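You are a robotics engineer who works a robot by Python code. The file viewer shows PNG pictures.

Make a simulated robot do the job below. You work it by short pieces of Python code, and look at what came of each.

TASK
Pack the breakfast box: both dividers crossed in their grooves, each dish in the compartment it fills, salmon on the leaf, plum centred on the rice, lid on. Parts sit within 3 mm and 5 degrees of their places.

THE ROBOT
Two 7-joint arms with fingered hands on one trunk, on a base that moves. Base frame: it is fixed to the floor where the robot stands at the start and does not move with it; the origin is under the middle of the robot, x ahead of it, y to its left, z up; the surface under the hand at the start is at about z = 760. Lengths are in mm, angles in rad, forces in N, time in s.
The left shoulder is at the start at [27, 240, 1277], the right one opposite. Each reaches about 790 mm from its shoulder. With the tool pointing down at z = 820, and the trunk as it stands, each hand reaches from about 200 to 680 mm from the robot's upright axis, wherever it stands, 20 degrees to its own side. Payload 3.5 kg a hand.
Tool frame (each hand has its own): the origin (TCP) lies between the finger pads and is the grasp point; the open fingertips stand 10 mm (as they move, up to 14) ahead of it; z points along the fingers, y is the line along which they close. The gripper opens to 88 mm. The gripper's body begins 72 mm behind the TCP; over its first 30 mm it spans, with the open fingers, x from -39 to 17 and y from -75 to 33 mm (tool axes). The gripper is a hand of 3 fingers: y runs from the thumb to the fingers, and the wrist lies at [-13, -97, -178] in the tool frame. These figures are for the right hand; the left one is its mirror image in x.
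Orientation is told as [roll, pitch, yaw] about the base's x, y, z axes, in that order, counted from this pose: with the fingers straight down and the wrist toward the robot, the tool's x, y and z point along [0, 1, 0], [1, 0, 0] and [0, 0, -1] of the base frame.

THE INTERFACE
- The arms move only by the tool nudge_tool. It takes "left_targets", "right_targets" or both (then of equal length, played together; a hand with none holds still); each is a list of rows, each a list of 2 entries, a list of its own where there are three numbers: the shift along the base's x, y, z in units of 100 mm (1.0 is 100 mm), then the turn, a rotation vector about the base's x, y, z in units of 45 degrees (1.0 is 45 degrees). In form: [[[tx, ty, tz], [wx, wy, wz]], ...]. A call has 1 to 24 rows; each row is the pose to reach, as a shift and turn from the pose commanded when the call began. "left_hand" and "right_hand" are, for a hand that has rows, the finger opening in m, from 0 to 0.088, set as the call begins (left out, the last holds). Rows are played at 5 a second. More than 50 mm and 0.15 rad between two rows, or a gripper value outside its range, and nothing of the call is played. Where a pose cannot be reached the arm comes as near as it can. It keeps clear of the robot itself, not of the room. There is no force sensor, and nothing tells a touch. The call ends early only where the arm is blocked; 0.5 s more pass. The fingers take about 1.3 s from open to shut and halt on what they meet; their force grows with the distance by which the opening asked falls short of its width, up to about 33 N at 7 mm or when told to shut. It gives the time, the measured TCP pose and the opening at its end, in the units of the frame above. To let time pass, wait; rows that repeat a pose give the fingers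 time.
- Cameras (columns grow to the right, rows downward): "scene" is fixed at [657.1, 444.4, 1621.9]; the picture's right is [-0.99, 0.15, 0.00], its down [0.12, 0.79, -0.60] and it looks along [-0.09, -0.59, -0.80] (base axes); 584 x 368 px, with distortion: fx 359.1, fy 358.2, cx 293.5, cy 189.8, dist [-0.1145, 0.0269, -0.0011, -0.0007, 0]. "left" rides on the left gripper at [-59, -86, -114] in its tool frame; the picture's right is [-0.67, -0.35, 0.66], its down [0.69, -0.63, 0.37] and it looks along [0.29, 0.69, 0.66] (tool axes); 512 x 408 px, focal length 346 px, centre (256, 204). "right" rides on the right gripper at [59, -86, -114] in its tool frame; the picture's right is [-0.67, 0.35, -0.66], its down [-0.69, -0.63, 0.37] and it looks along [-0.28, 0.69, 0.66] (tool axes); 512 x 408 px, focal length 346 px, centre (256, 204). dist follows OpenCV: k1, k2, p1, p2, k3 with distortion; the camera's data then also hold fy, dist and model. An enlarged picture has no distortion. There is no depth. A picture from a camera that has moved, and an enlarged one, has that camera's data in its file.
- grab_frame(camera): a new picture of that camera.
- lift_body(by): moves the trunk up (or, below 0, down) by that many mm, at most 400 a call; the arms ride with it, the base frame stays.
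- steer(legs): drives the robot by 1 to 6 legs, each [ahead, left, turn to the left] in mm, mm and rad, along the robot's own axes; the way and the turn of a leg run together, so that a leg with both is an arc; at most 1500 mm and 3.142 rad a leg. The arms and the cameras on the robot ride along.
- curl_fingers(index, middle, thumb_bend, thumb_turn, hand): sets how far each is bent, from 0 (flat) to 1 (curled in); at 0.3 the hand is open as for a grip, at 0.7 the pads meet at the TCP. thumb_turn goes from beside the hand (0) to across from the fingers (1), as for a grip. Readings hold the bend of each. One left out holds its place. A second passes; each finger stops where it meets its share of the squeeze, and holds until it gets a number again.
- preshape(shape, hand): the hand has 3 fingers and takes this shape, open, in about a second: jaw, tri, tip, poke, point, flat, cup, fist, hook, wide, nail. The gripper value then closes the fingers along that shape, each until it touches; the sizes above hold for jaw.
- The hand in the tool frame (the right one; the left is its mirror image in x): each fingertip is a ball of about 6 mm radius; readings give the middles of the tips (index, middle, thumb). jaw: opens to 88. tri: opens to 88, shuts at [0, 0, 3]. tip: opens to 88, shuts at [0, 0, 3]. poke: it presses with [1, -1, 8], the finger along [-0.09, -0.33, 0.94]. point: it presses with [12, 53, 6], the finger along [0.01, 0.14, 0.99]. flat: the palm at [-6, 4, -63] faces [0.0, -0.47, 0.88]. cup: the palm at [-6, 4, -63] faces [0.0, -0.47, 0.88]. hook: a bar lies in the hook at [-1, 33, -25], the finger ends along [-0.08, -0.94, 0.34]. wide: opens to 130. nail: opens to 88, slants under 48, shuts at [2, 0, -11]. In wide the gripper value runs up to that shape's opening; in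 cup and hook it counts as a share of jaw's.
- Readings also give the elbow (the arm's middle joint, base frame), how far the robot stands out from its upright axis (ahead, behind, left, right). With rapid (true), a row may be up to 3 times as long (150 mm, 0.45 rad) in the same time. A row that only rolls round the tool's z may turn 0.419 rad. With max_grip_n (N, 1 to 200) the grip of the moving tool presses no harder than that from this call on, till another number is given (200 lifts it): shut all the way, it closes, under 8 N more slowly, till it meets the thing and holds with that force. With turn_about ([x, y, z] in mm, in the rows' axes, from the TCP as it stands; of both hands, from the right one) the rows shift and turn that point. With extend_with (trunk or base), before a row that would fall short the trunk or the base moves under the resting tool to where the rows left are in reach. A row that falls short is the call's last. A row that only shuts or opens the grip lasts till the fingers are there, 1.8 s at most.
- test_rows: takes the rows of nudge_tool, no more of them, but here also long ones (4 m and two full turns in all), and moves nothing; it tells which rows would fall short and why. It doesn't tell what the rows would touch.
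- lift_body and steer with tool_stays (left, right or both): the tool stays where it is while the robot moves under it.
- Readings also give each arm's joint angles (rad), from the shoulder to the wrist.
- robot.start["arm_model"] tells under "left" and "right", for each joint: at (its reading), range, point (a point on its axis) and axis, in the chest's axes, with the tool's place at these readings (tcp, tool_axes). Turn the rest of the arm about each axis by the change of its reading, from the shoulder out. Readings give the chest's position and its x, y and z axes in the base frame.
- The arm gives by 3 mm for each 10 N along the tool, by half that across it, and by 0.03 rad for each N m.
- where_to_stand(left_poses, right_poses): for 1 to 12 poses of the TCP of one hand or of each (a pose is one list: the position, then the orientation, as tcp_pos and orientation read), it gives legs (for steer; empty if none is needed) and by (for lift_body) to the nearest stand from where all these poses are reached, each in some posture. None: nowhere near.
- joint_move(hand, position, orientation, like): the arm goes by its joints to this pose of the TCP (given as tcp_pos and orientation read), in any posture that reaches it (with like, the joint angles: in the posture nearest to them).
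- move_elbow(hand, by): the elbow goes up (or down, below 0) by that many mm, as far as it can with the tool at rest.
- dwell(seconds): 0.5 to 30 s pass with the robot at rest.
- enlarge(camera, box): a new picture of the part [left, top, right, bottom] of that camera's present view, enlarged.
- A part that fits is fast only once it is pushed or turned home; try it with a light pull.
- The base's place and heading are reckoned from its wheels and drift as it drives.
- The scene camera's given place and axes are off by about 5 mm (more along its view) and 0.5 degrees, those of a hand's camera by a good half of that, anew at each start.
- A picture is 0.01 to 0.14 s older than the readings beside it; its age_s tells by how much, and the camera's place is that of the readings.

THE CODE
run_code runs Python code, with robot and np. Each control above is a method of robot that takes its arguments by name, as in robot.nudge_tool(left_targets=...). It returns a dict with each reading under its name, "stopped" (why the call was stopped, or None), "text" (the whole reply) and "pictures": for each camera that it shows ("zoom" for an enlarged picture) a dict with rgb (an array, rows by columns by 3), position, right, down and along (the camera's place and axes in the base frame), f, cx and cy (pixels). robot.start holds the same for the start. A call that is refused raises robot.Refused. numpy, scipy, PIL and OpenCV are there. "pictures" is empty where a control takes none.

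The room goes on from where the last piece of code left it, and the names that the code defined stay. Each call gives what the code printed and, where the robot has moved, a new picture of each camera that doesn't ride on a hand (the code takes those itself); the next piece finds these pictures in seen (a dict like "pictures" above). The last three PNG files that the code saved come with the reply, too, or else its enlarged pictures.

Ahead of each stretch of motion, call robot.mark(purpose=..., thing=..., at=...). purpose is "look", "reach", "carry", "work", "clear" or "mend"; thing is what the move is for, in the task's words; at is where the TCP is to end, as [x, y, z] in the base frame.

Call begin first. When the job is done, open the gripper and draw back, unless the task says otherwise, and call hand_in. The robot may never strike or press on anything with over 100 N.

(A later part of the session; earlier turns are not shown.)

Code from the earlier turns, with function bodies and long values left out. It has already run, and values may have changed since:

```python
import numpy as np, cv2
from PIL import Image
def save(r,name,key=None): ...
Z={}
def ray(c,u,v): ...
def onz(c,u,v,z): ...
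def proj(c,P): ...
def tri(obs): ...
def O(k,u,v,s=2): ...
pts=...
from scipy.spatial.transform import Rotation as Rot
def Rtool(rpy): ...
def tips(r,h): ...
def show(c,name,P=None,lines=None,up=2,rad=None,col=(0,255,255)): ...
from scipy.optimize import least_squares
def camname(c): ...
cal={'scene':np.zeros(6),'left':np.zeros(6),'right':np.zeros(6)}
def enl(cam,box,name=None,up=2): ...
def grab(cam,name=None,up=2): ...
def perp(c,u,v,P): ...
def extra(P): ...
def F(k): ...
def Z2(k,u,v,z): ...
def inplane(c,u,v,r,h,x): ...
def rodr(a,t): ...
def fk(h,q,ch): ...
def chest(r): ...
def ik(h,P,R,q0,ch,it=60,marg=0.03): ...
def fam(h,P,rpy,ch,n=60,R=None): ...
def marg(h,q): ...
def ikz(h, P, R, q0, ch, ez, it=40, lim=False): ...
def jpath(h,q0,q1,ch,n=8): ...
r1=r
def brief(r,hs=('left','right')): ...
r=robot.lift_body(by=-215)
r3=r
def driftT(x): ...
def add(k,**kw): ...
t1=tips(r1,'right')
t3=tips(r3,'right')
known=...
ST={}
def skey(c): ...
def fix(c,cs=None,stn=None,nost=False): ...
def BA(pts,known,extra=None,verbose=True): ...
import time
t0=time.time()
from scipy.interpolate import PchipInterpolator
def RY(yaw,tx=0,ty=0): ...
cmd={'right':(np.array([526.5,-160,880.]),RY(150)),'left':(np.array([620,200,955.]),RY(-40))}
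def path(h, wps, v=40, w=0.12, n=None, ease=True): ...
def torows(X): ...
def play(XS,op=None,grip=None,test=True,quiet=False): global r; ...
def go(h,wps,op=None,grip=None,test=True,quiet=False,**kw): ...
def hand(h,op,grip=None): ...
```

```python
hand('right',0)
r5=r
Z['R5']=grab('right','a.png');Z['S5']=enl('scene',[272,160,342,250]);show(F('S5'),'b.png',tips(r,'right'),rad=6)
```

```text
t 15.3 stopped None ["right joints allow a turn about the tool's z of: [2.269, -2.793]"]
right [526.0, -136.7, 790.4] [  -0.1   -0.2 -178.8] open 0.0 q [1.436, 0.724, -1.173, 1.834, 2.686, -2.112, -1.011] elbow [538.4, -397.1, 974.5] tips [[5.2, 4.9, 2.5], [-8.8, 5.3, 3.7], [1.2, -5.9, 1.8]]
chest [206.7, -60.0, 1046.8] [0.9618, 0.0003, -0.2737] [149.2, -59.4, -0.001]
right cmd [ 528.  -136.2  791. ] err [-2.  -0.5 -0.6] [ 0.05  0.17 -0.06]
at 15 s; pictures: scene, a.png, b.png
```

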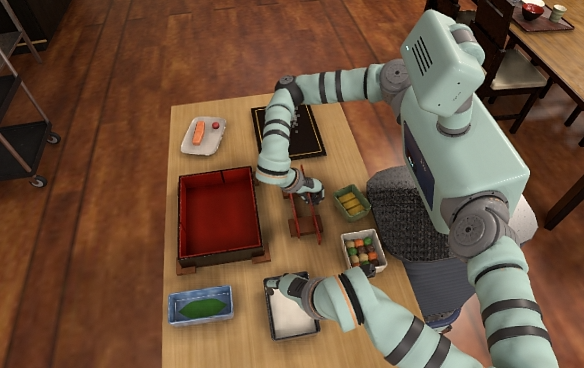

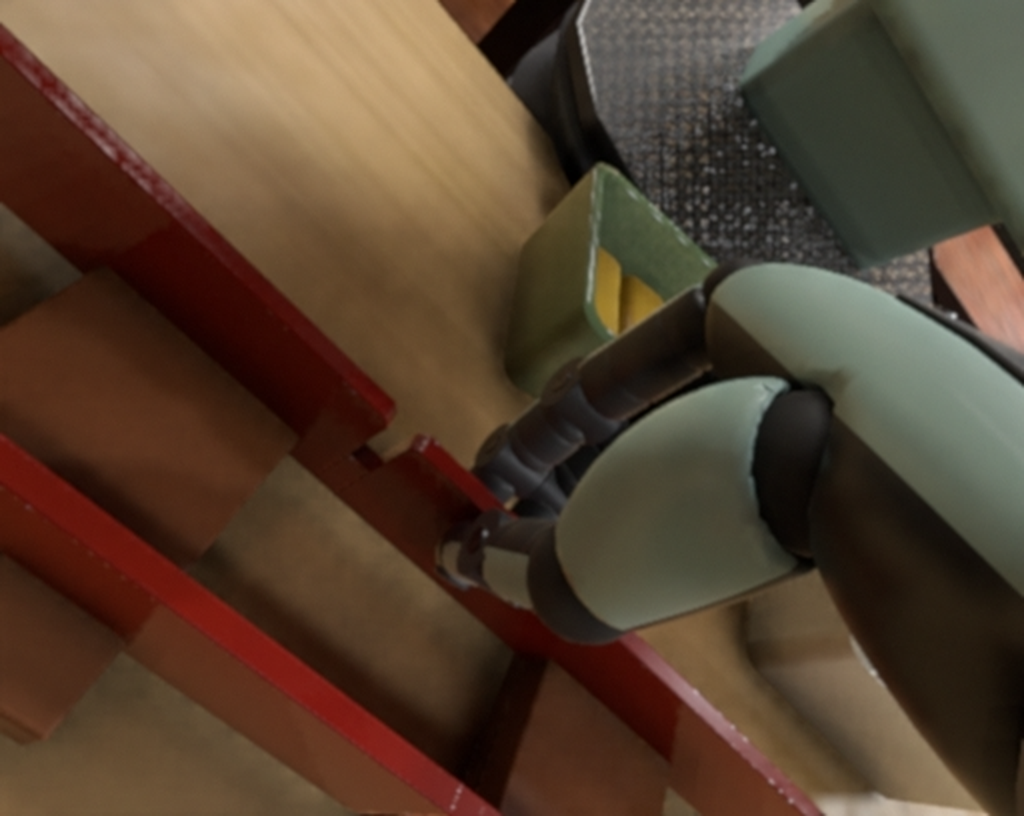

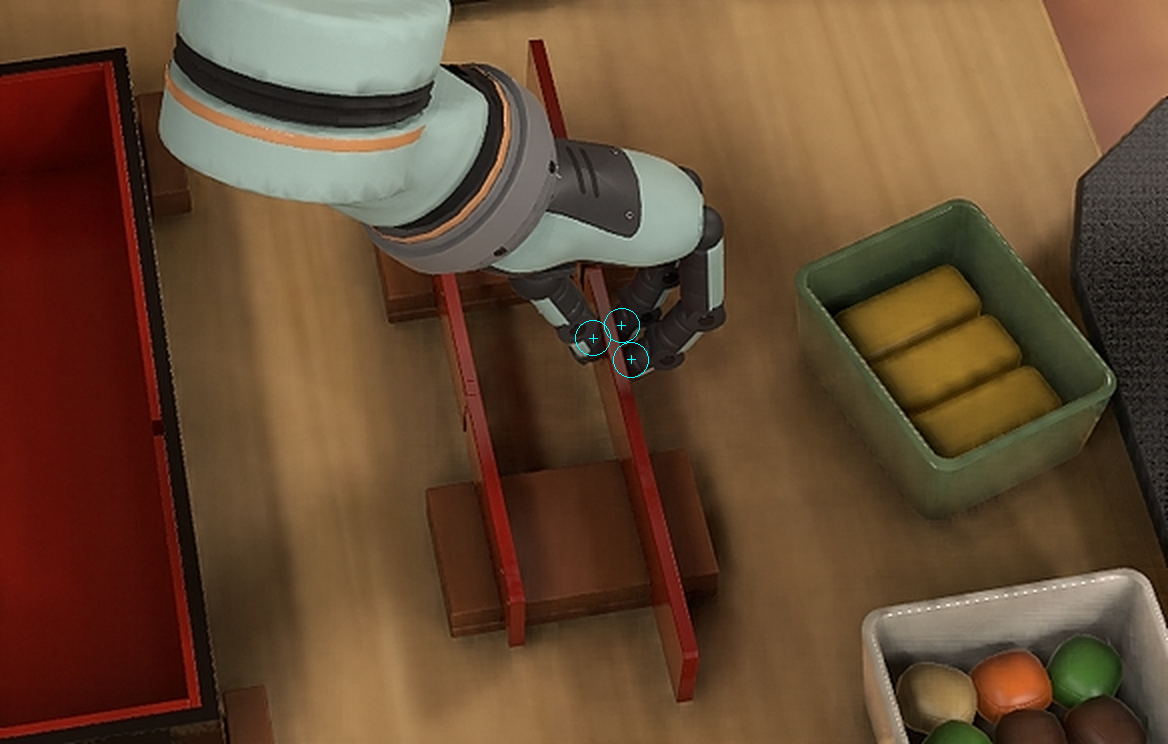

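```python
robot.mark(purpose='carry',thing='long divider',at=[764.7,-131.7,793])
X=path('right',[([527.5,-136.2,808],RY(181.3),8),([530,-136,838],RY(175),15),([560,-136,872],RY(150),25),([680,-134,880],RY(70),35),([755,-132,872],RY(10),30),([764.7,-131.7,853],RY(1.35),12)],w=0.135)
print(len(X))
play({'right':X})
r6=r
Z['R6']=grab('right','a.png');Z['L6']=grab('left','b.png');Z['S6']=enl('scene',[165,150,285,280],'c.png')
```

```text
29
t 22.2 stopped None ["right joints allow a turn about the tool's z of: [1.571, -2.269]"]
right [763.3, -131.8, 852.4] [ 0.2 -0.1  1.4] open 0.0 q [1.716, 0.857, -1.347, 1.737, 1.4, -1.522, 1.794] elbow [547.0, -408.4, 1060.2] tips [[5.2, 4.9, 2.5], [-9.2, 4.2, 3.5], [1.2, -5.9, 1.8]]
chest [207.1, -60.1, 1046.8] [0.9617, 0.0003, -0.274] [149.3, -59.4, -0.001]
right cmd [ 764.7 -131.7  853. ] err [-1.4 -0.1 -0.6] [ 0.17 -0.05  0.03]
at 22 s; pictures: scene, a.png, b.png, c.png
```

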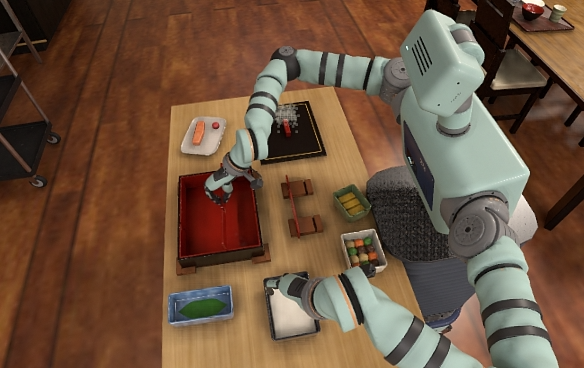

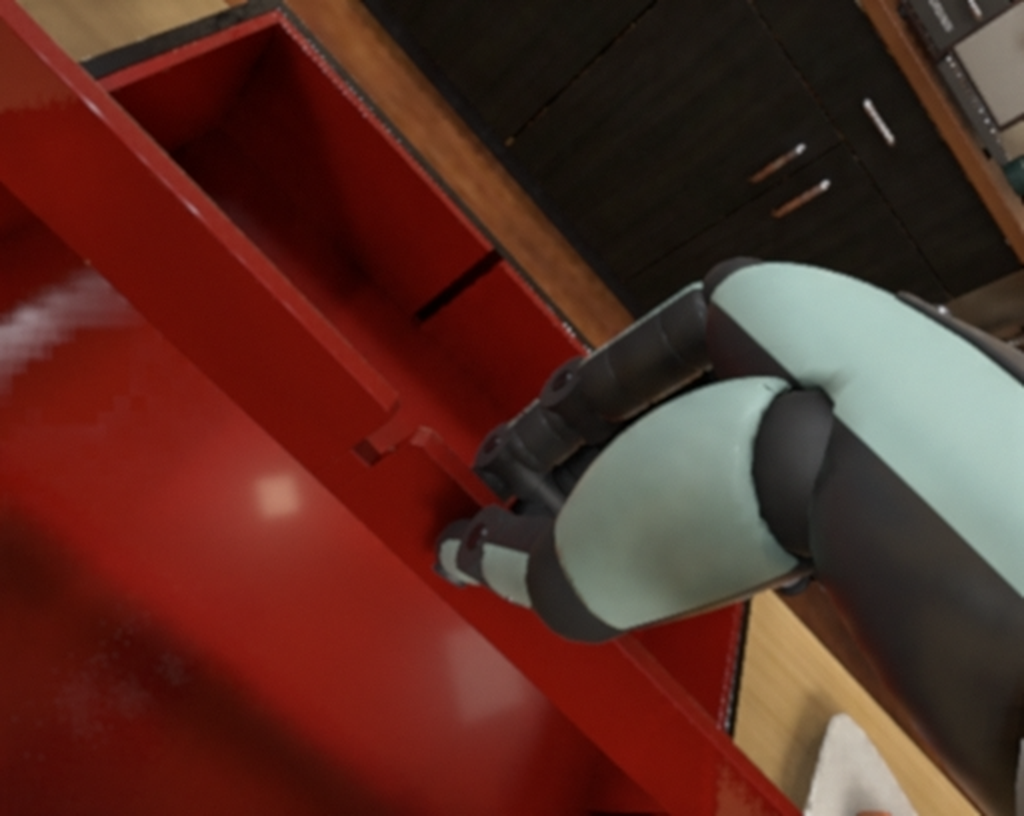

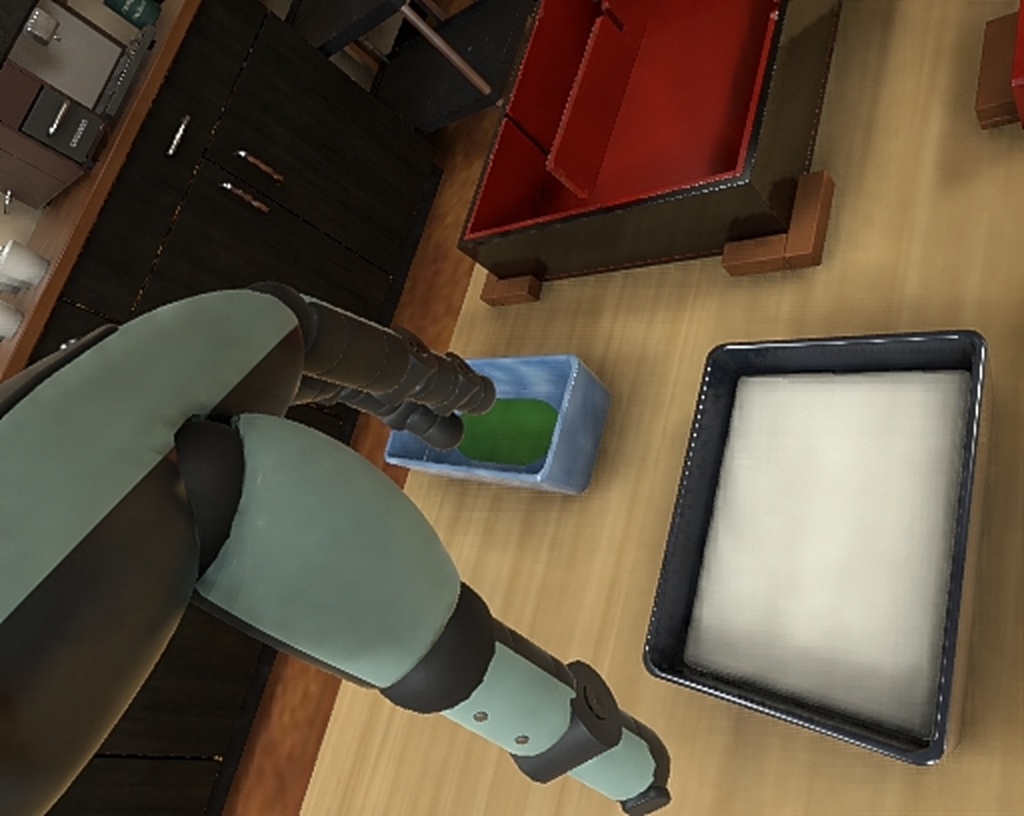

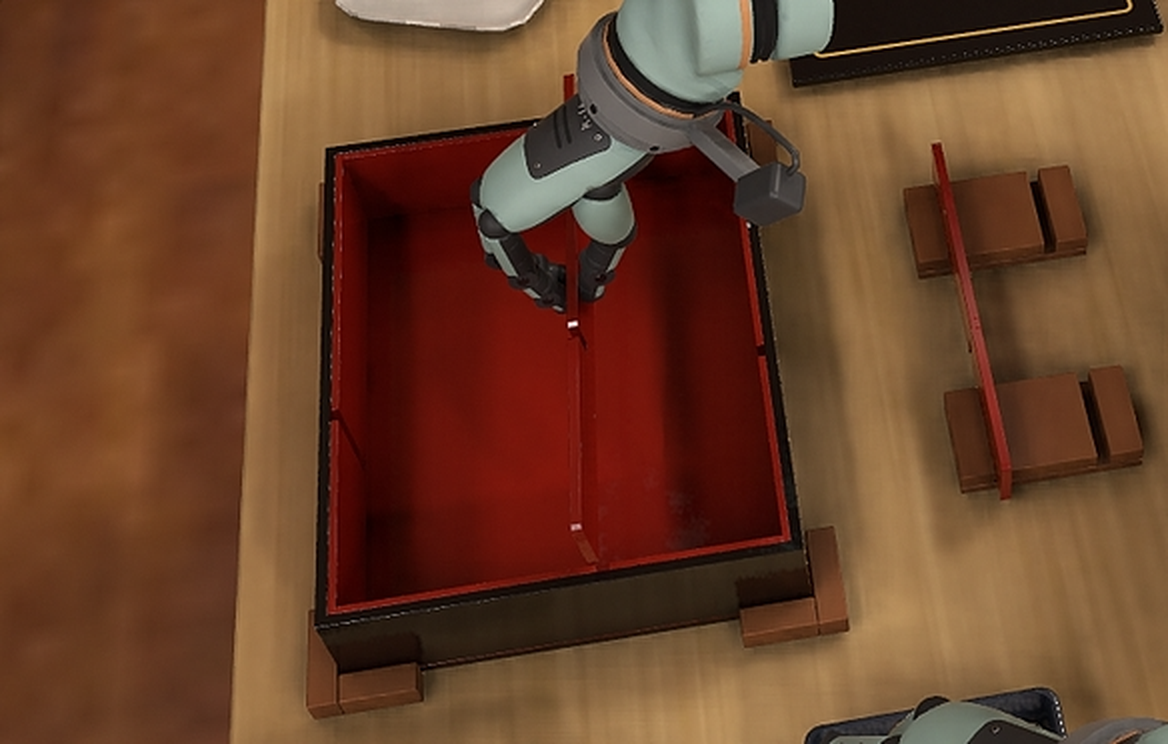

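```python
Z['S6a']=enl('scene',[205,232,245,268],'a.png')
Z['S6b']=enl('scene',[203,156,243,192],'b.png')
Z['L6a']=enl('left',[255,55,325,120],'c.png')
print([Z[k]['f'] for k in ['S6a','S6b','L6a']])
```

```text
[3610.5, 3673.3, 2169.2]
at 22 s; pictures: a.png, b.png, c.png
```

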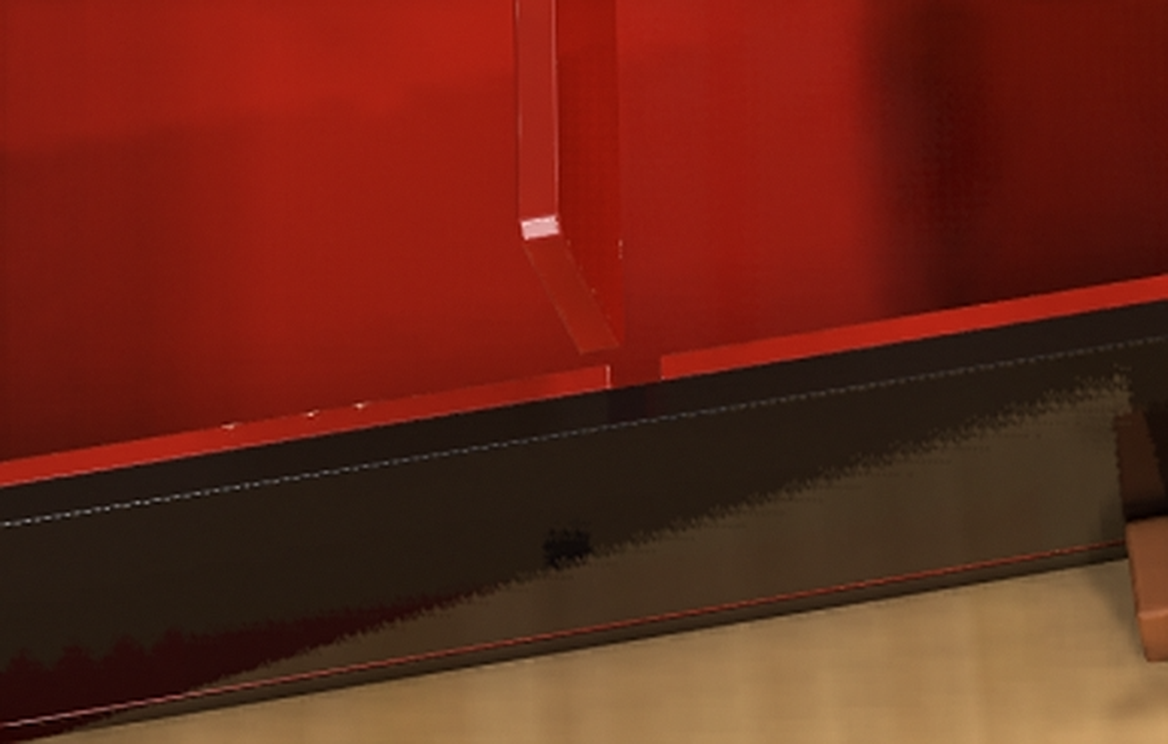

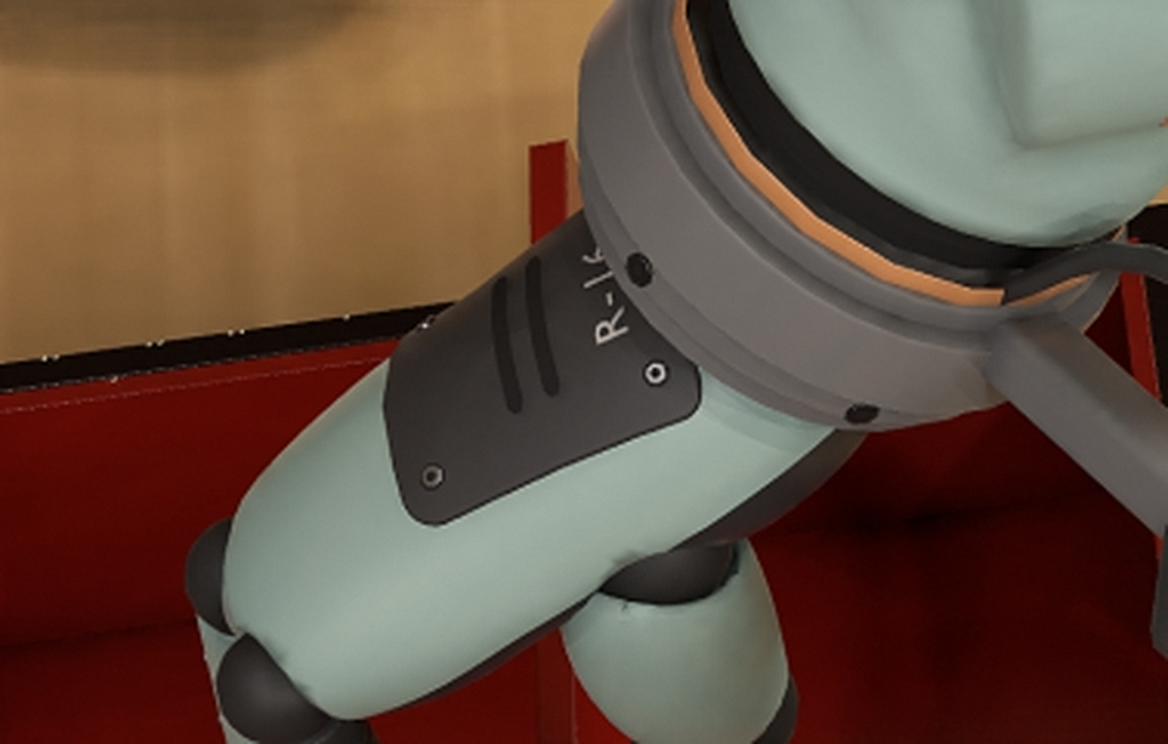

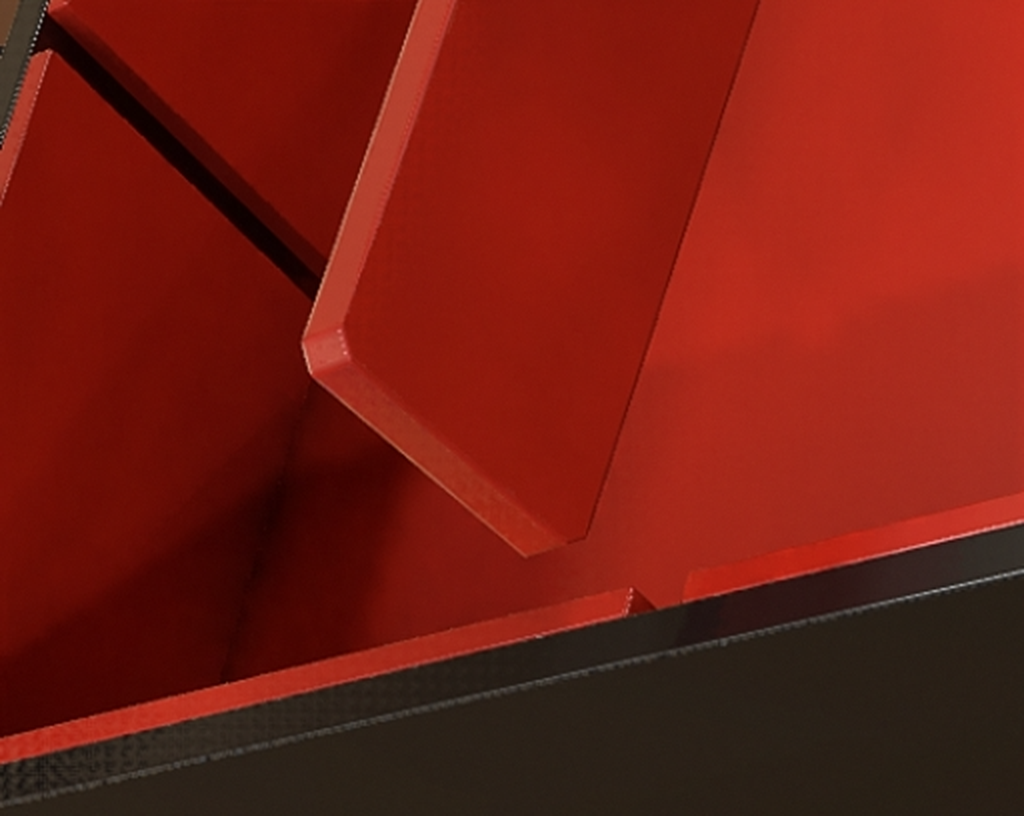

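```python
ZR=817.2
def reg(c,obs,full=False):
    # small pose correction of a hand picture onto known points [(u,v,P)] (2x pixel coords)
    c0=fix(c)
    def mk(s):
        d=dict(c0);B=np.array([c0['right'],c0['down'],c0['along']]).T;R=Rot.from_rotvec(s[3:]/1000).as_matrix();tc=c0['position']+B[:,2]*150
        d['position']=tc+R@(c0['position']-tc)+s[:3];d['right'],d['down'],d['along']=(R@B).T;return d
    s=least_squares(lambda s:np.r_[s/np.array([1,1,1,3,3,3]),np.concatenate([perp(mk(s),u/2,v/2,np.array(P))/0.25 for u,v,P in obs])],np.zeros(6)).x
    d=mk(s);print('reg',s.round(1),[round(float(np.linalg.norm(perp(d,u/2,v/2,np.array(P)))),2) for u,v,P in obs]);return d
def ZZ(k,u,v,z): return onz(F(k),u/2,v/2,z)
gL=[ZZ('S6a',*q,ZR) for q in [(610,388),(662,380),(608,365),(661,355)]]
print(np.round(gL,1))
cL=reg(Z['L6a'],[(u,v,P) for (u,v),P in zip([(624,614),(682,602),(632,588),(692,570)],gL)]+[(52,30,[880.8,-101.1,ZR])][:0])
for a,b in zip([(521,220),(556,215),(524,240),(558,235),(582,353),(618,347)],[(303,340),(342,328),(311,375),(351,361),(526,557),(566,543)]):
    print(tri([(F('S6a'),a[0]/2,a[1]/2),(cL,b[0]/2,b[1]/2)]))
for z in [856,859,862]: print(z,ZZ('S6b',529,146,z).round(1),ZZ('S6b',566,141,z).round(1))
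def crop(c,box,name,up=6):
    im=Image.fromarray(c['rgb']).crop([b//2 for b in box]);im=im.resize((im.width*up,im.height*up),Image.BICUBIC);im.save(name)
crop(Z['S_box'],[530,30,650,150],'a.png',14)
Z['R6b']=enl('right',[0,0,260,260],'b.png')
Z['R6c']=enl('right',[290,280,430,408],'c.png')
```

```text
[[765.5   0.3 817.2]
 [759.1   0.2 817.2]
 [765.6  -2.9 817.2]
 [759.1  -3.3 817.2]]
reg [ 0.1  0.2 -0.1  0.3  0.1  0.2] [0.19, 0.11, 0.2, 0.09]
(array([769.4,  -0.4, 859.8]), [0.1, 0.1])
(array([765.3,  -0.7, 859.4]), [0.0, 0.0])
(array([769.5,   1.4, 857.7]), [0.3, 0.3])
(array([765.5,   0.9, 857.2]), [0.1, 0.1])
(array([767. ,   1.9, 829.7]), [0.1, 0.1])
(array([762.6,   1.5, 829.7]), [0.1, 0.1])
856 [ 764.8 -260.4  856. ] [ 759.7 -260.5  856. ]
859 [ 764.4 -257.7  859. ] [ 759.4 -257.8  859. ]
862 [ 764.  -254.9  862. ] [ 759. -255.  862.]
at 22 s; pictures: a.png, b.png, c.png
```

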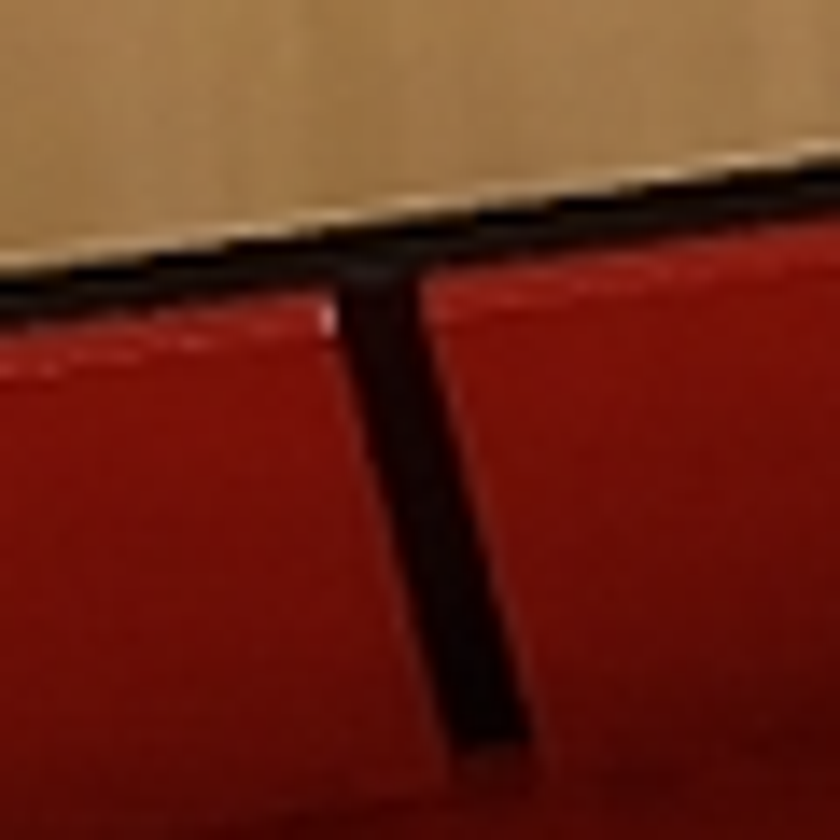

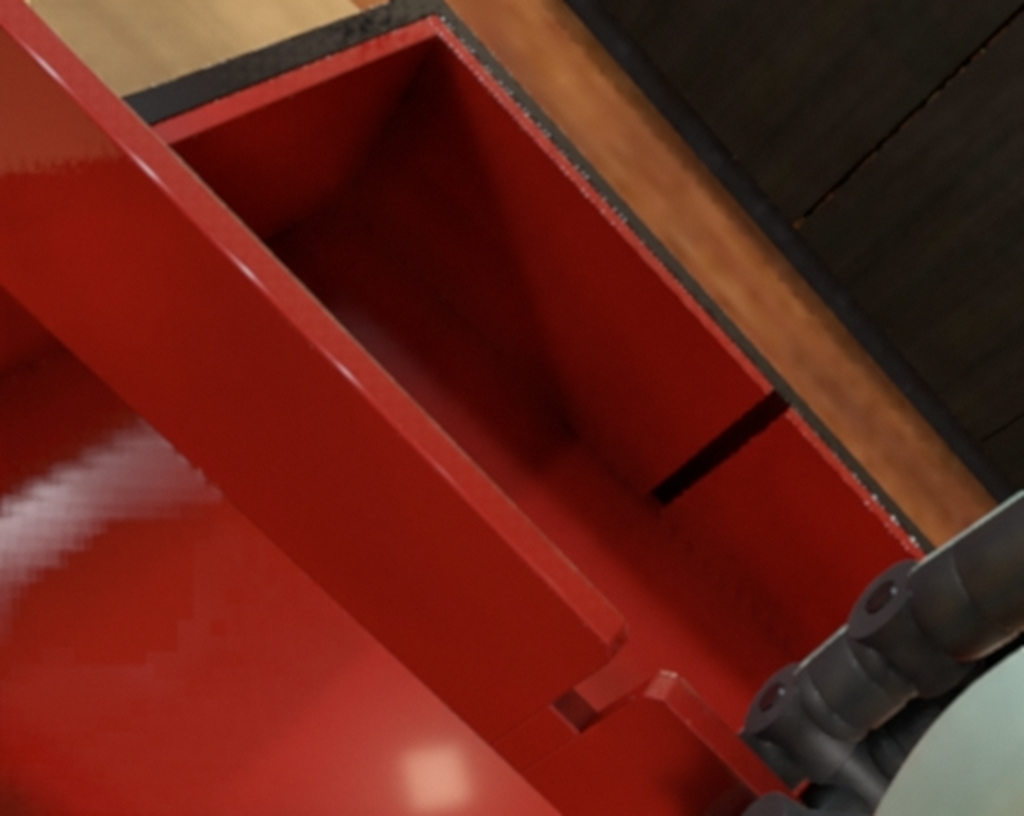

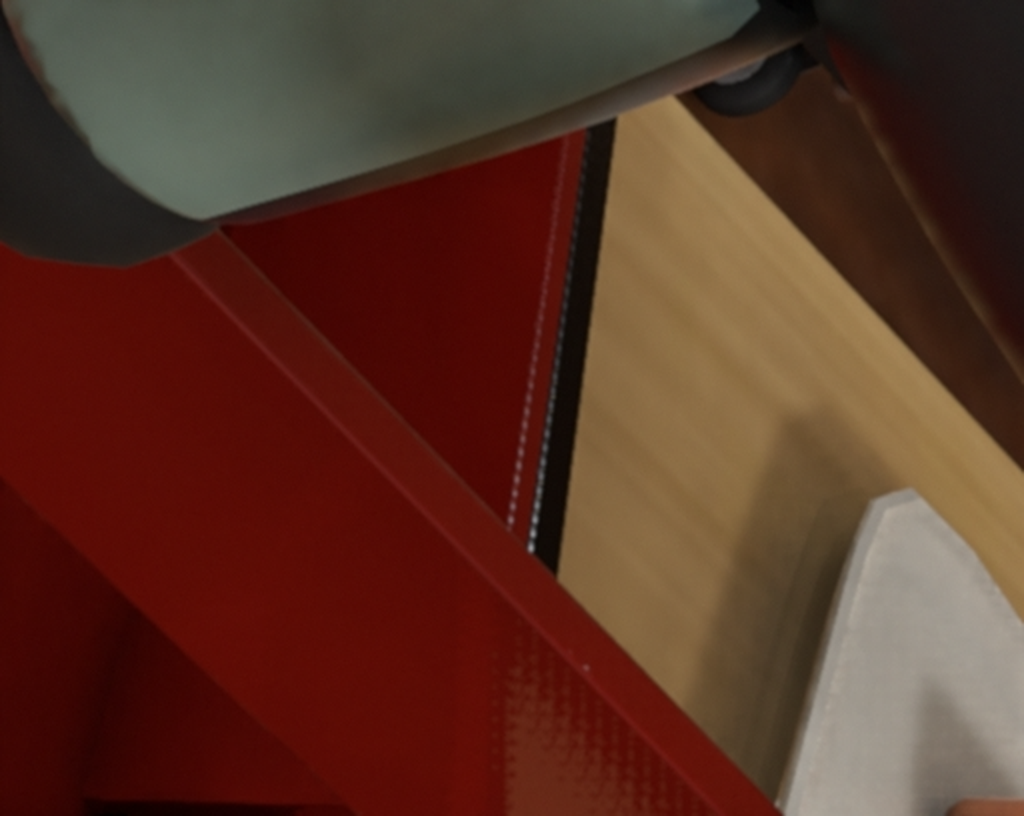

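```python
gR=[onz(F('S_box'),265+u/14,15+v/14,ZR) for u,v in [(335,290),(420,278)]];print(np.round(gR,1))
print('rack len',ZZ('S5',535.5,40.5,797.3).round(1),ZZ('S5',689,649,797.3).round(1))
GL=(gL[0]+gL[1])/2;GR=(gR[0]+gR[1])/2
print(GL,GR,np.linalg.norm(GL-GR),np.degrees(np.arctan2(GR[0]-GL[0],GL[1]-GR[1])))
def frame(o,y,z):
    y=np.array(y,float);y/=np.linalg.norm(y);z=np.array(z,float);z-=y*(y@z);z/=np.linalg.norm(z);return np.array(o,float),np.array([np.cross(y,z),y,z]).T
def retarget(h,now,des):
    D=des[1]@now[1].T;return des[0]+D@(cmd[h][0]-now[0]),D@cmd[h][1]
A=np.array([767.35,-0.55,859.6]);B=(ZZ('S6b',529,146,859.4)+ZZ('S6b',566,141,859.4))/2
now=frame((A+B)/2,A-B,[2.7,0,27.8])
des=frame(np.r_[((GL+GR)/2)[:2],852.3],GL-GR,[0,0,1])
tg=retarget('right',now,des);print(now[0],des[0],tg[0])
go('right',[tg],v=4,w=0.04)
Z['S7a']=enl('scene',[205,232,245,268],'a.png')
Z['S7b']=enl('scene',[203,156,243,192],'b.png')
Z['L7a']=enl('left',[255,55,325,120],'c.png')
```

```text
[[ 770.8 -262.4  817.2]
 [ 765.  -262.6  817.2]]
rack len [ 530.4 -267.   797.3] [524.8  -8.7 797.3]
[762.32175227   0.23658256 817.2       ] [ 767.93127193 -262.5221254   817.2       ] 262.8185787141082 1.222996527737426
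[ 764.58777768 -128.94546146  859.5       ] [ 765.1265121  -131.14277142  852.3       ] [ 765.98379307 -133.88164588  845.84913088]
t 23.0 stopped None ["right joints allow a turn about the tool's z of: [1.047, -2.618]"]
right [764.6, -134.3, 845.1] [-0.2 -5.3  4. ] open 0.0 q [1.672, 0.881, -1.351, 1.806, 1.243, -1.477, 1.812] elbow [541.8, -418.1, 1051.1] tips [[4.9, 5.1, 2.5], [-9.2, 4.2, 3.5], [1.2, -5.9, 1.8]]
chest [207.1, -60.2, 1046.8] [0.9617, 0.0003, -0.2741] [149.2, -59.4, -0.001]
right cmd [ 766.  -133.9  845.8] err [-1.4 -0.4 -0.7] [0.05 0.21 0.2 ]
at 23 s; pictures: scene, a.png, b.png, c.png
```

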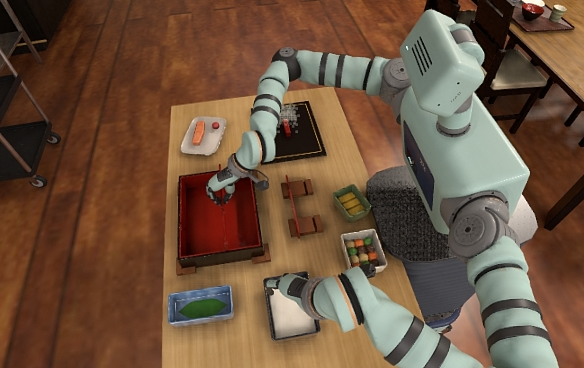

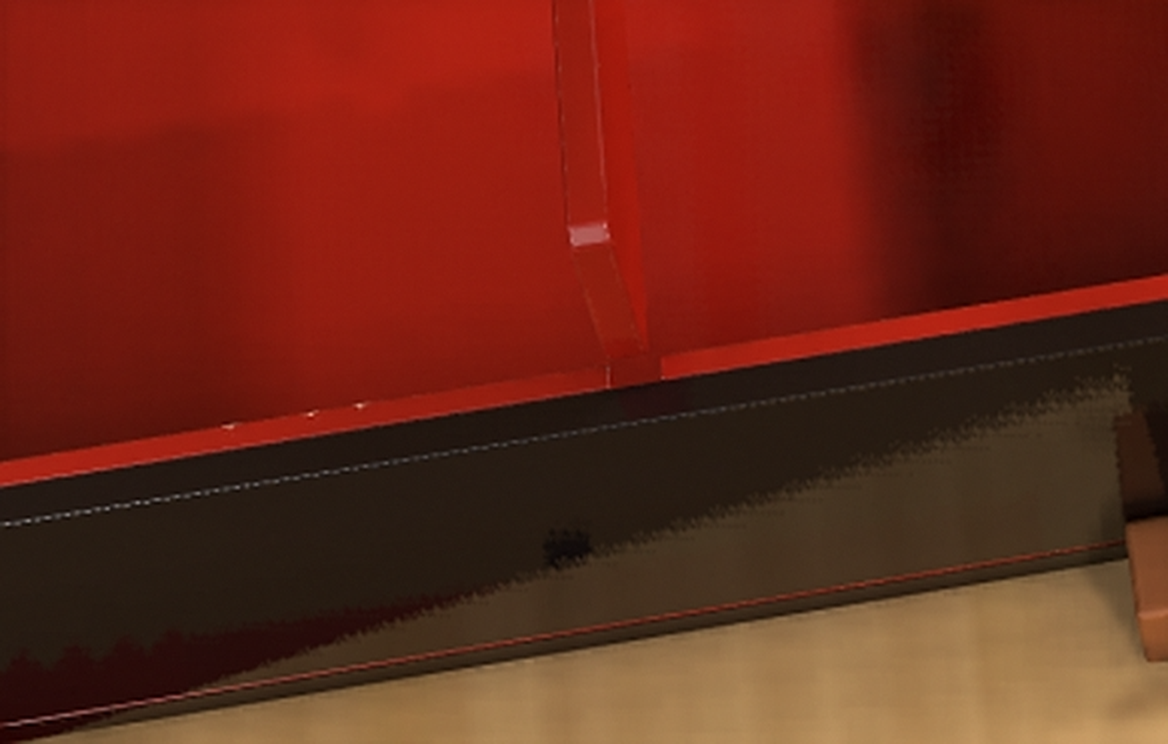

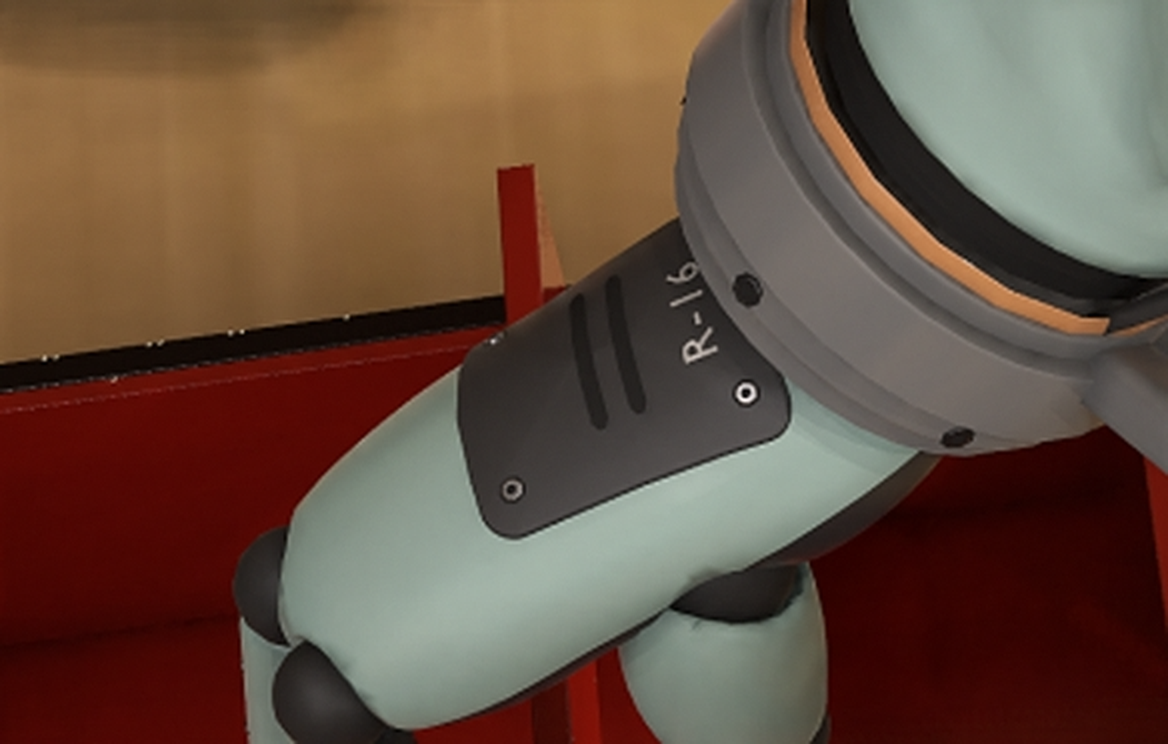

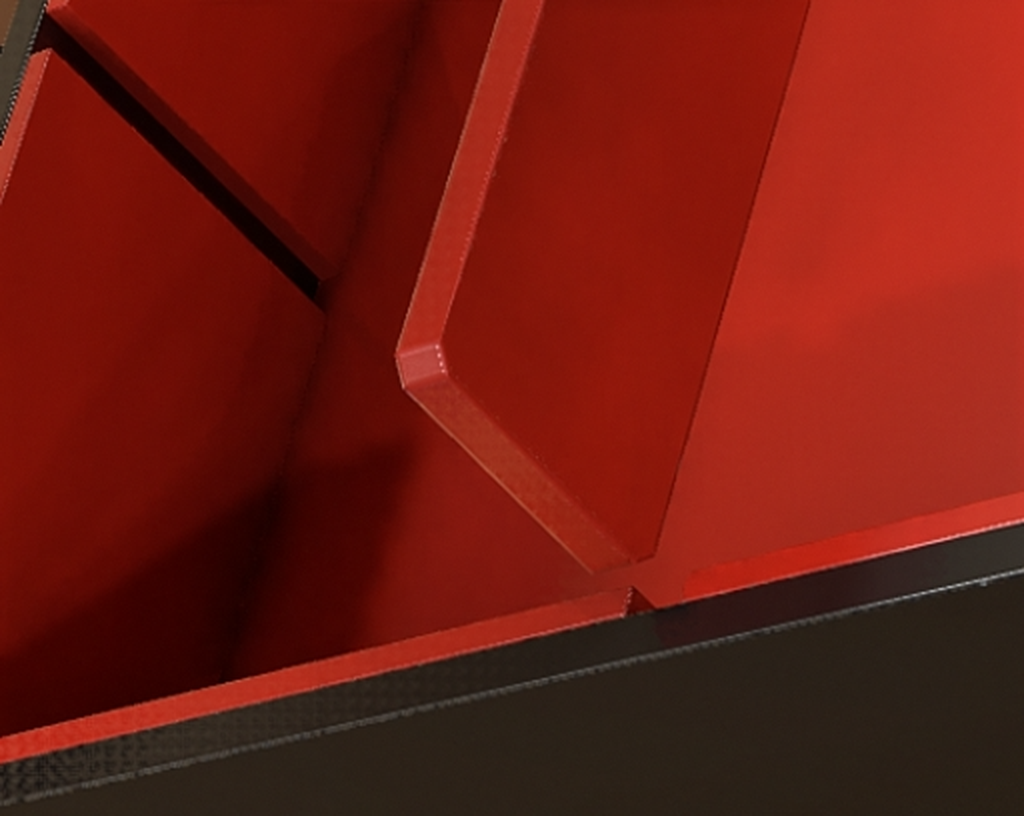

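```python
cL=reg(Z['L7a'],[(u,v,P) for (u,v),P in zip([(624,614),(682,602),(632,588),(692,570)],gL)])
for a,b in zip([(569,227),(606,221),(572,247),(609,242),(606,360),(643,353)],[(397,353),(439,344),(404,390),(446,381),(591,573),(634,562)]):
    print(tri([(F('S7a'),a[0]/2,a[1]/2),(cL,b[0]/2,b[1]/2)]))
for z in [851,852,853]: print(z,ZZ('S7b',497,169,z).round(1),ZZ('S7b',533,164,z).round(1))
print(ZZ('S7b',565,286,823).round(1),ZZ('S7b',565,286,825).round(1))
```

```text
reg [ 0.1  0.1 -0.1  0.2  0.1  0.2] [0.18, 0.11, 0.2, 0.09]
(array([764.7,  -2.3, 853.3]), [0.0, 0.0])
(array([760.3,  -2.6, 852.8]), [0.1, 0.1])
(array([764.8,  -0.4, 851.2]), [0.3, 0.3])
(array([760.4,  -0.6, 850.8]), [0.4, 0.4])
(array([765. ,  -0.2, 823.3]), [0.1, 0.1])
(array([760.6,  -0.7, 823. ]), [0.1, 0.1])
851 [ 770.  -261.4  851. ] [ 765.1 -261.5  851. ]
852 [ 769.9 -260.5  852. ] [ 764.9 -260.6  852. ]
853 [ 769.8 -259.6  853. ] [ 764.8 -259.7  853. ]
[ 765.2 -263.1  823. ] [ 765.  -261.4  825. ]
at 23 s; pictures: none, as the robot has not moved
```

```python
P,R=cmd['right'];R=Rot.from_euler('z',0.15,degrees=True).as_matrix()@R
go('right',[(P+[0.1,0.1,-2],R),(P+[0.1,0.1,-14],R)],v=3.5)
Z['S8a']=enl('scene',[205,232,245,268],'a.png')
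Z['S8b']=enl('scene',[203,156,243,192],'b.png')
Z['R8']=grab('right','c.png')
```

```text
t 24.4 stopped None ["right joints allow a turn about the tool's z of: [1.047, -2.618]"]
right [766.7, -133.9, 831.5] [-0.1 -5.3  4. ] open 0.0 q [1.646, 0.866, -1.358, 1.791, 1.204, -1.457, 1.812] elbow [539.4, -417.8, 1041.5] tips [[4.6, 4.2, 2.2], [-9.2, 4.2, 3.5], [1.2, -5.9, 1.8]]
chest [207.0, -60.0, 1046.8] [0.9617, 0.0003, -0.2739] [149.2, -59.4, -0.001]
right cmd [ 766.1 -133.8  831.8] err [ 0.6 -0.1 -0.3] [0.16 0.22 0.06]
at 24 s; pictures: scene, a.png, b.png, c.png
```

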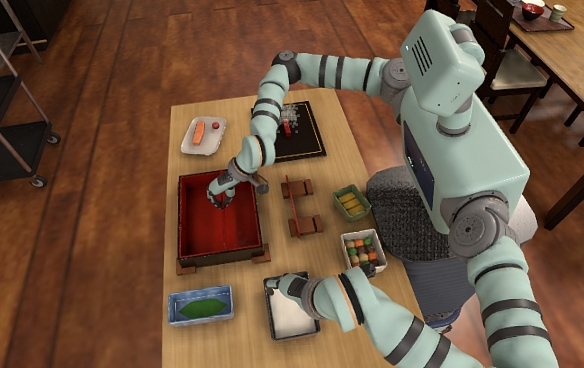

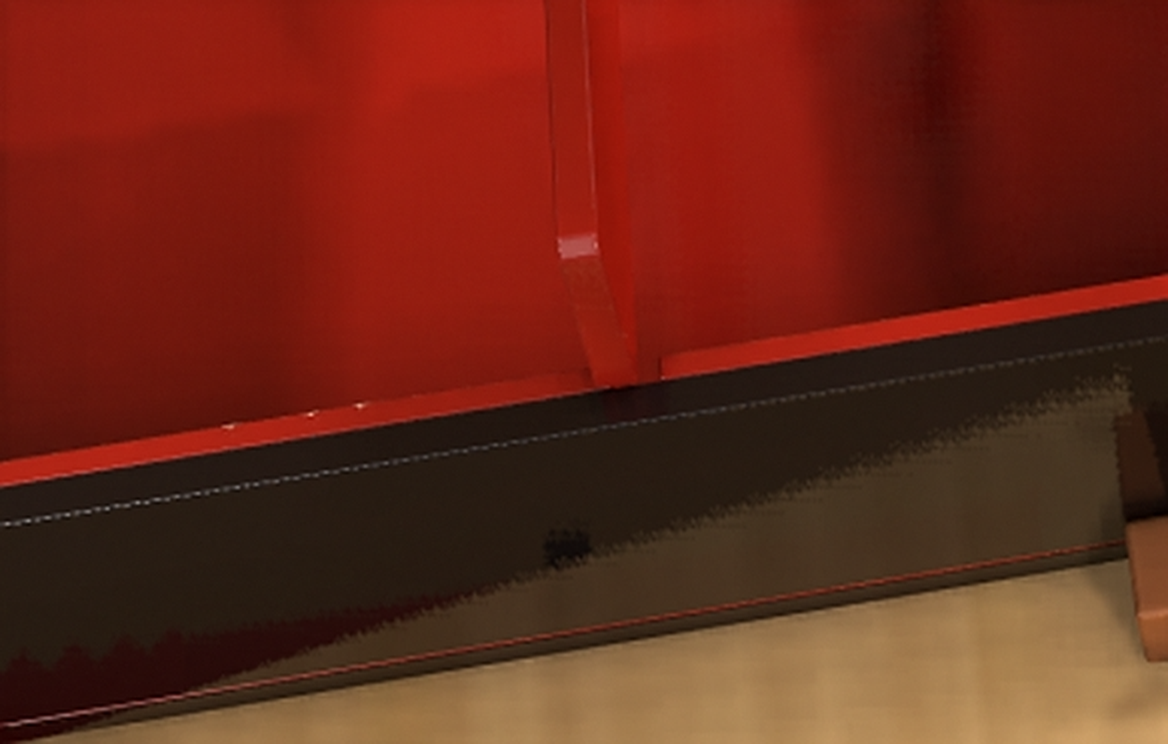

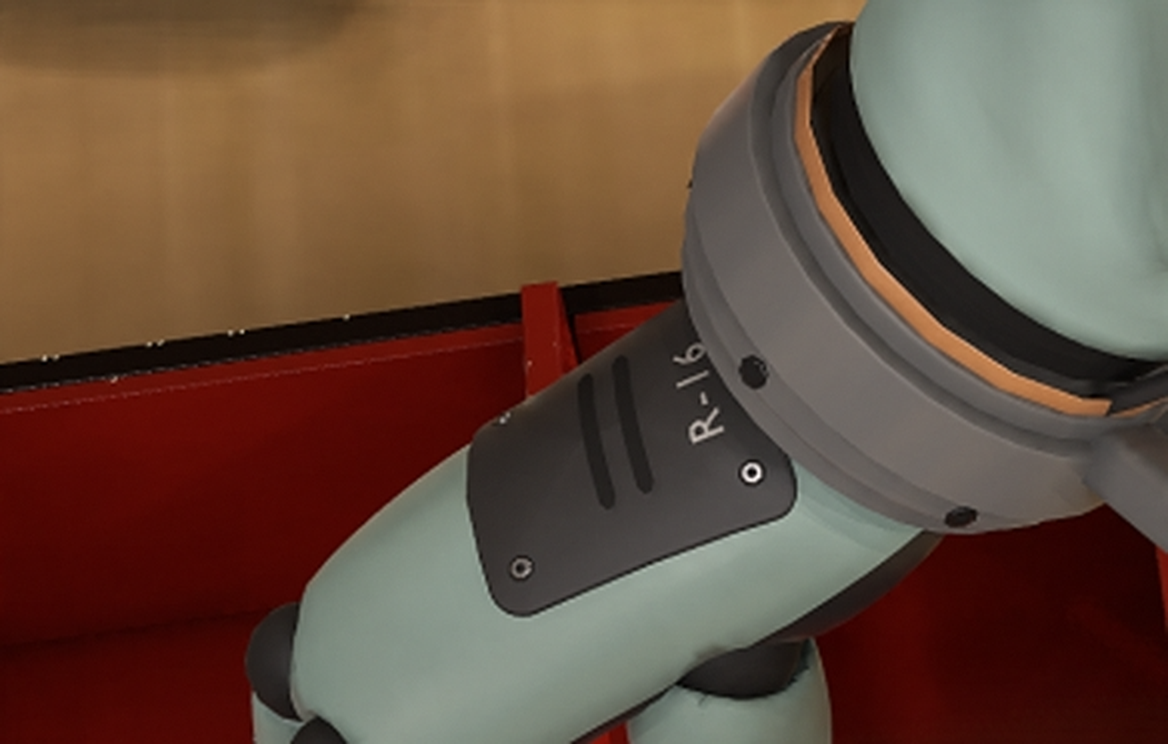

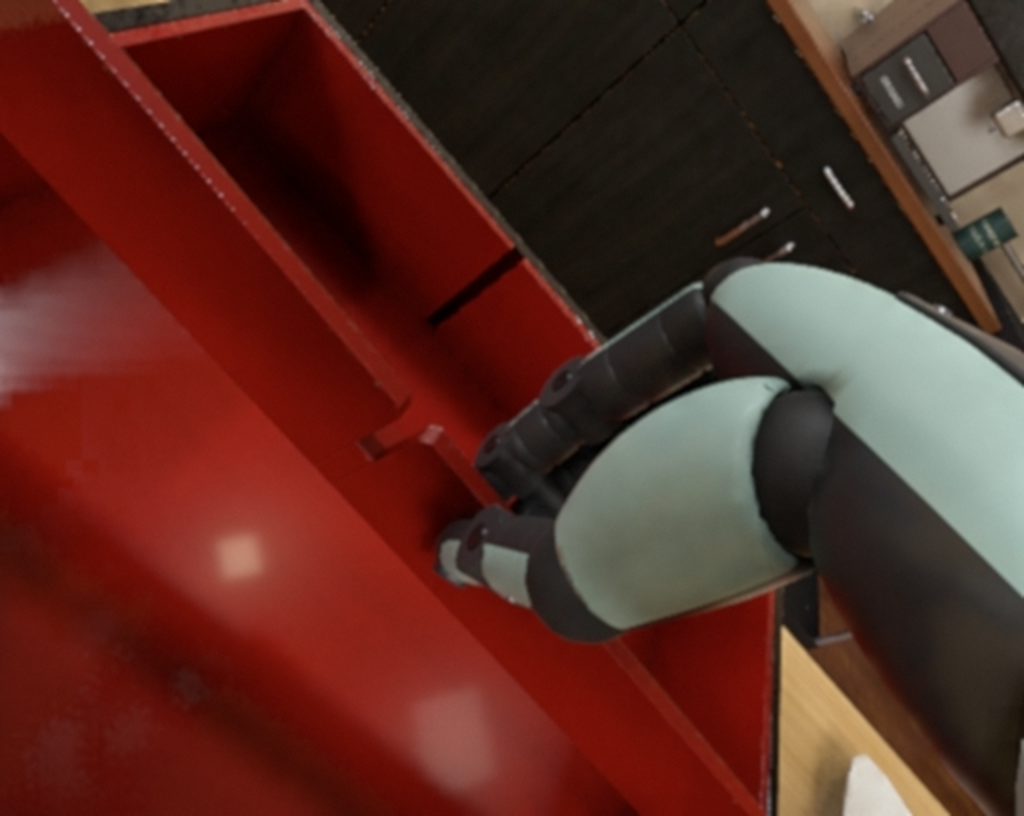

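```python
Z['L8a']=enl('left',[255,55,325,120],'c.png')
for z in [827,829,831]: print(z,ZZ('S8b',521,287,z).round(1),ZZ('S8b',556,283,z).round(1))
```

```text
827 [ 770.8 -260.4  827. ] [ 765.9 -260.4  827. ]
829 [ 770.5 -258.7  829. ] [ 765.7 -258.6  829. ]
831 [ 770.3 -256.9  831. ] [ 765.4 -256.9  831. ]
at 24 s; pictures: c.png
```

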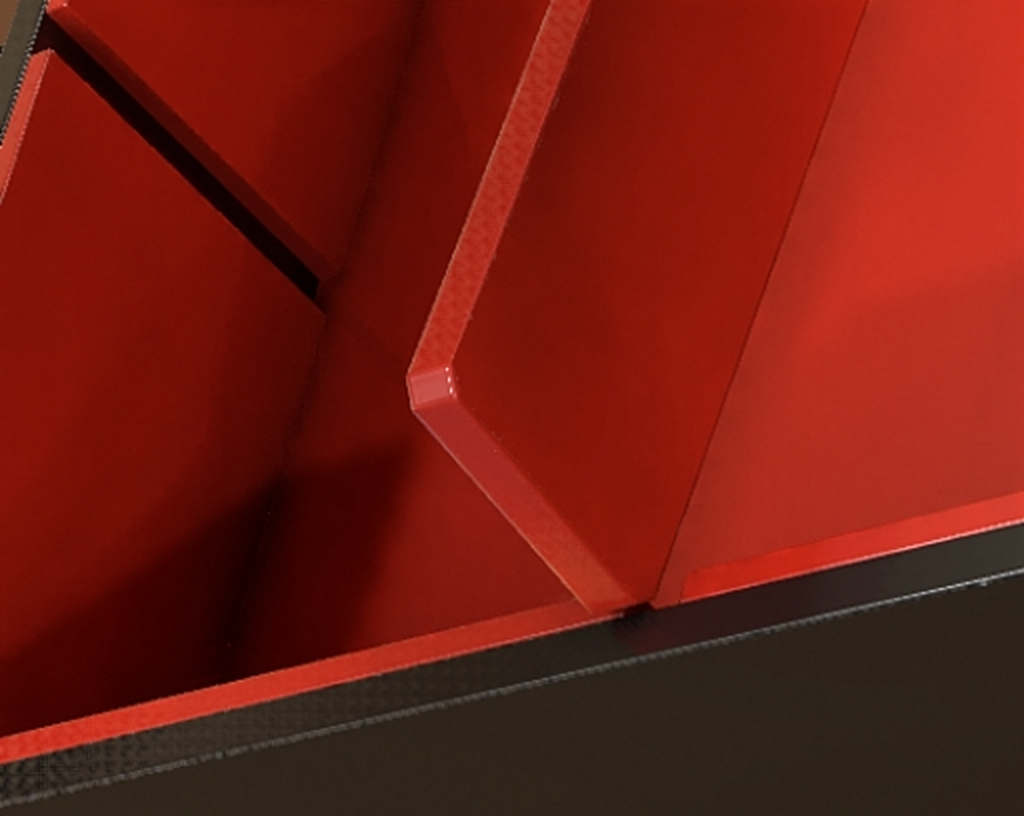

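```python
cL=reg(Z['L8a'],[(u,v,P) for (u,v),P in zip([(682,602),(692,570)],[gL[1],gL[3]])])
for a,b in zip([(558,239),(595,233),(561,259),(599,254),(597,388),(634,381)],[(407,375),(449,366),(412,410),(456,401),(593,617),(637,605)]):
    print(tri([(F('S8a'),a[0]/2,a[1]/2),(cL,b[0]/2,b[1]/2)]))
```

```text
reg [ 0.1  0.1 -0.   0.2 -0.1  0.3] [0.06, 0.05]
(array([766.5,  -2.8, 850. ]), [0.0, 0.0])
(array([762.1,  -3.1, 849.5]), [0.1, 0.1])
(array([766.5,  -0.8, 848.3]), [0.2, 0.2])
(array([762.1,  -1. , 847.7]), [0.3, 0.3])
(array([766.8,   1.7, 819.9]), [0.2, 0.2])
(array([762.3,   1.1, 819.4]), [0.1, 0.1])
at 24 s; pictures: none, as the robot has not moved
```

```python
robot.mark(purpose='mend',thing='long divider',at=[764.3,-134,840])
A=np.array([764.3,-2.95,849.75]);B=np.array([768.6,-259.4,828.3])
now=frame((A+B)/2,A-B,[0,0,1])
A2=np.array([762.2,-2.7,851.0]);B2=np.array([767.6,-260.0,845.5])
des=frame((A2+B2)/2,A2-B2,[0,0,1])
tg=retarget('right',now,des);print(tg[0]-cmd['right'][0])
go('right',[tg],v=3,w=0.025)
Z['S9a']=enl('scene',[205,232,245,268],'a.png')
Z['S9b']=enl('scene',[203,156,243,192],'b.png')
Z['L9a']=enl('left',[255,55,325,120],'c.png')
```

```text
[-1.52976681 -0.61652556  9.40010052]
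t 25.5 stopped None ["right joints allow a turn about the tool's z of: [1.571, -2.618]"]
right [763.9, -135.2, 840.2] [-3.8 -5.2  4.3] open 0.0 q [1.686, 0.852, -1.372, 1.792, 1.255, -1.538, 1.817] elbow [544.0, -408.8, 1049.5] tips [[4.6, 4.2, 2.2], [-9.2, 4.2, 3.5], [1.2, -5.9, 1.8]]
chest [207.2, -59.7, 1046.8] [0.9617, 0.0002, -0.2741] [149.3, -59.4, -0.001]
right cmd [ 764.6 -134.4  841.2] err [-0.7 -0.8 -1. ] [ 0.01  0.19 -0.25]
at 26 s; pictures: scene, a.png, b.png, c.png
```

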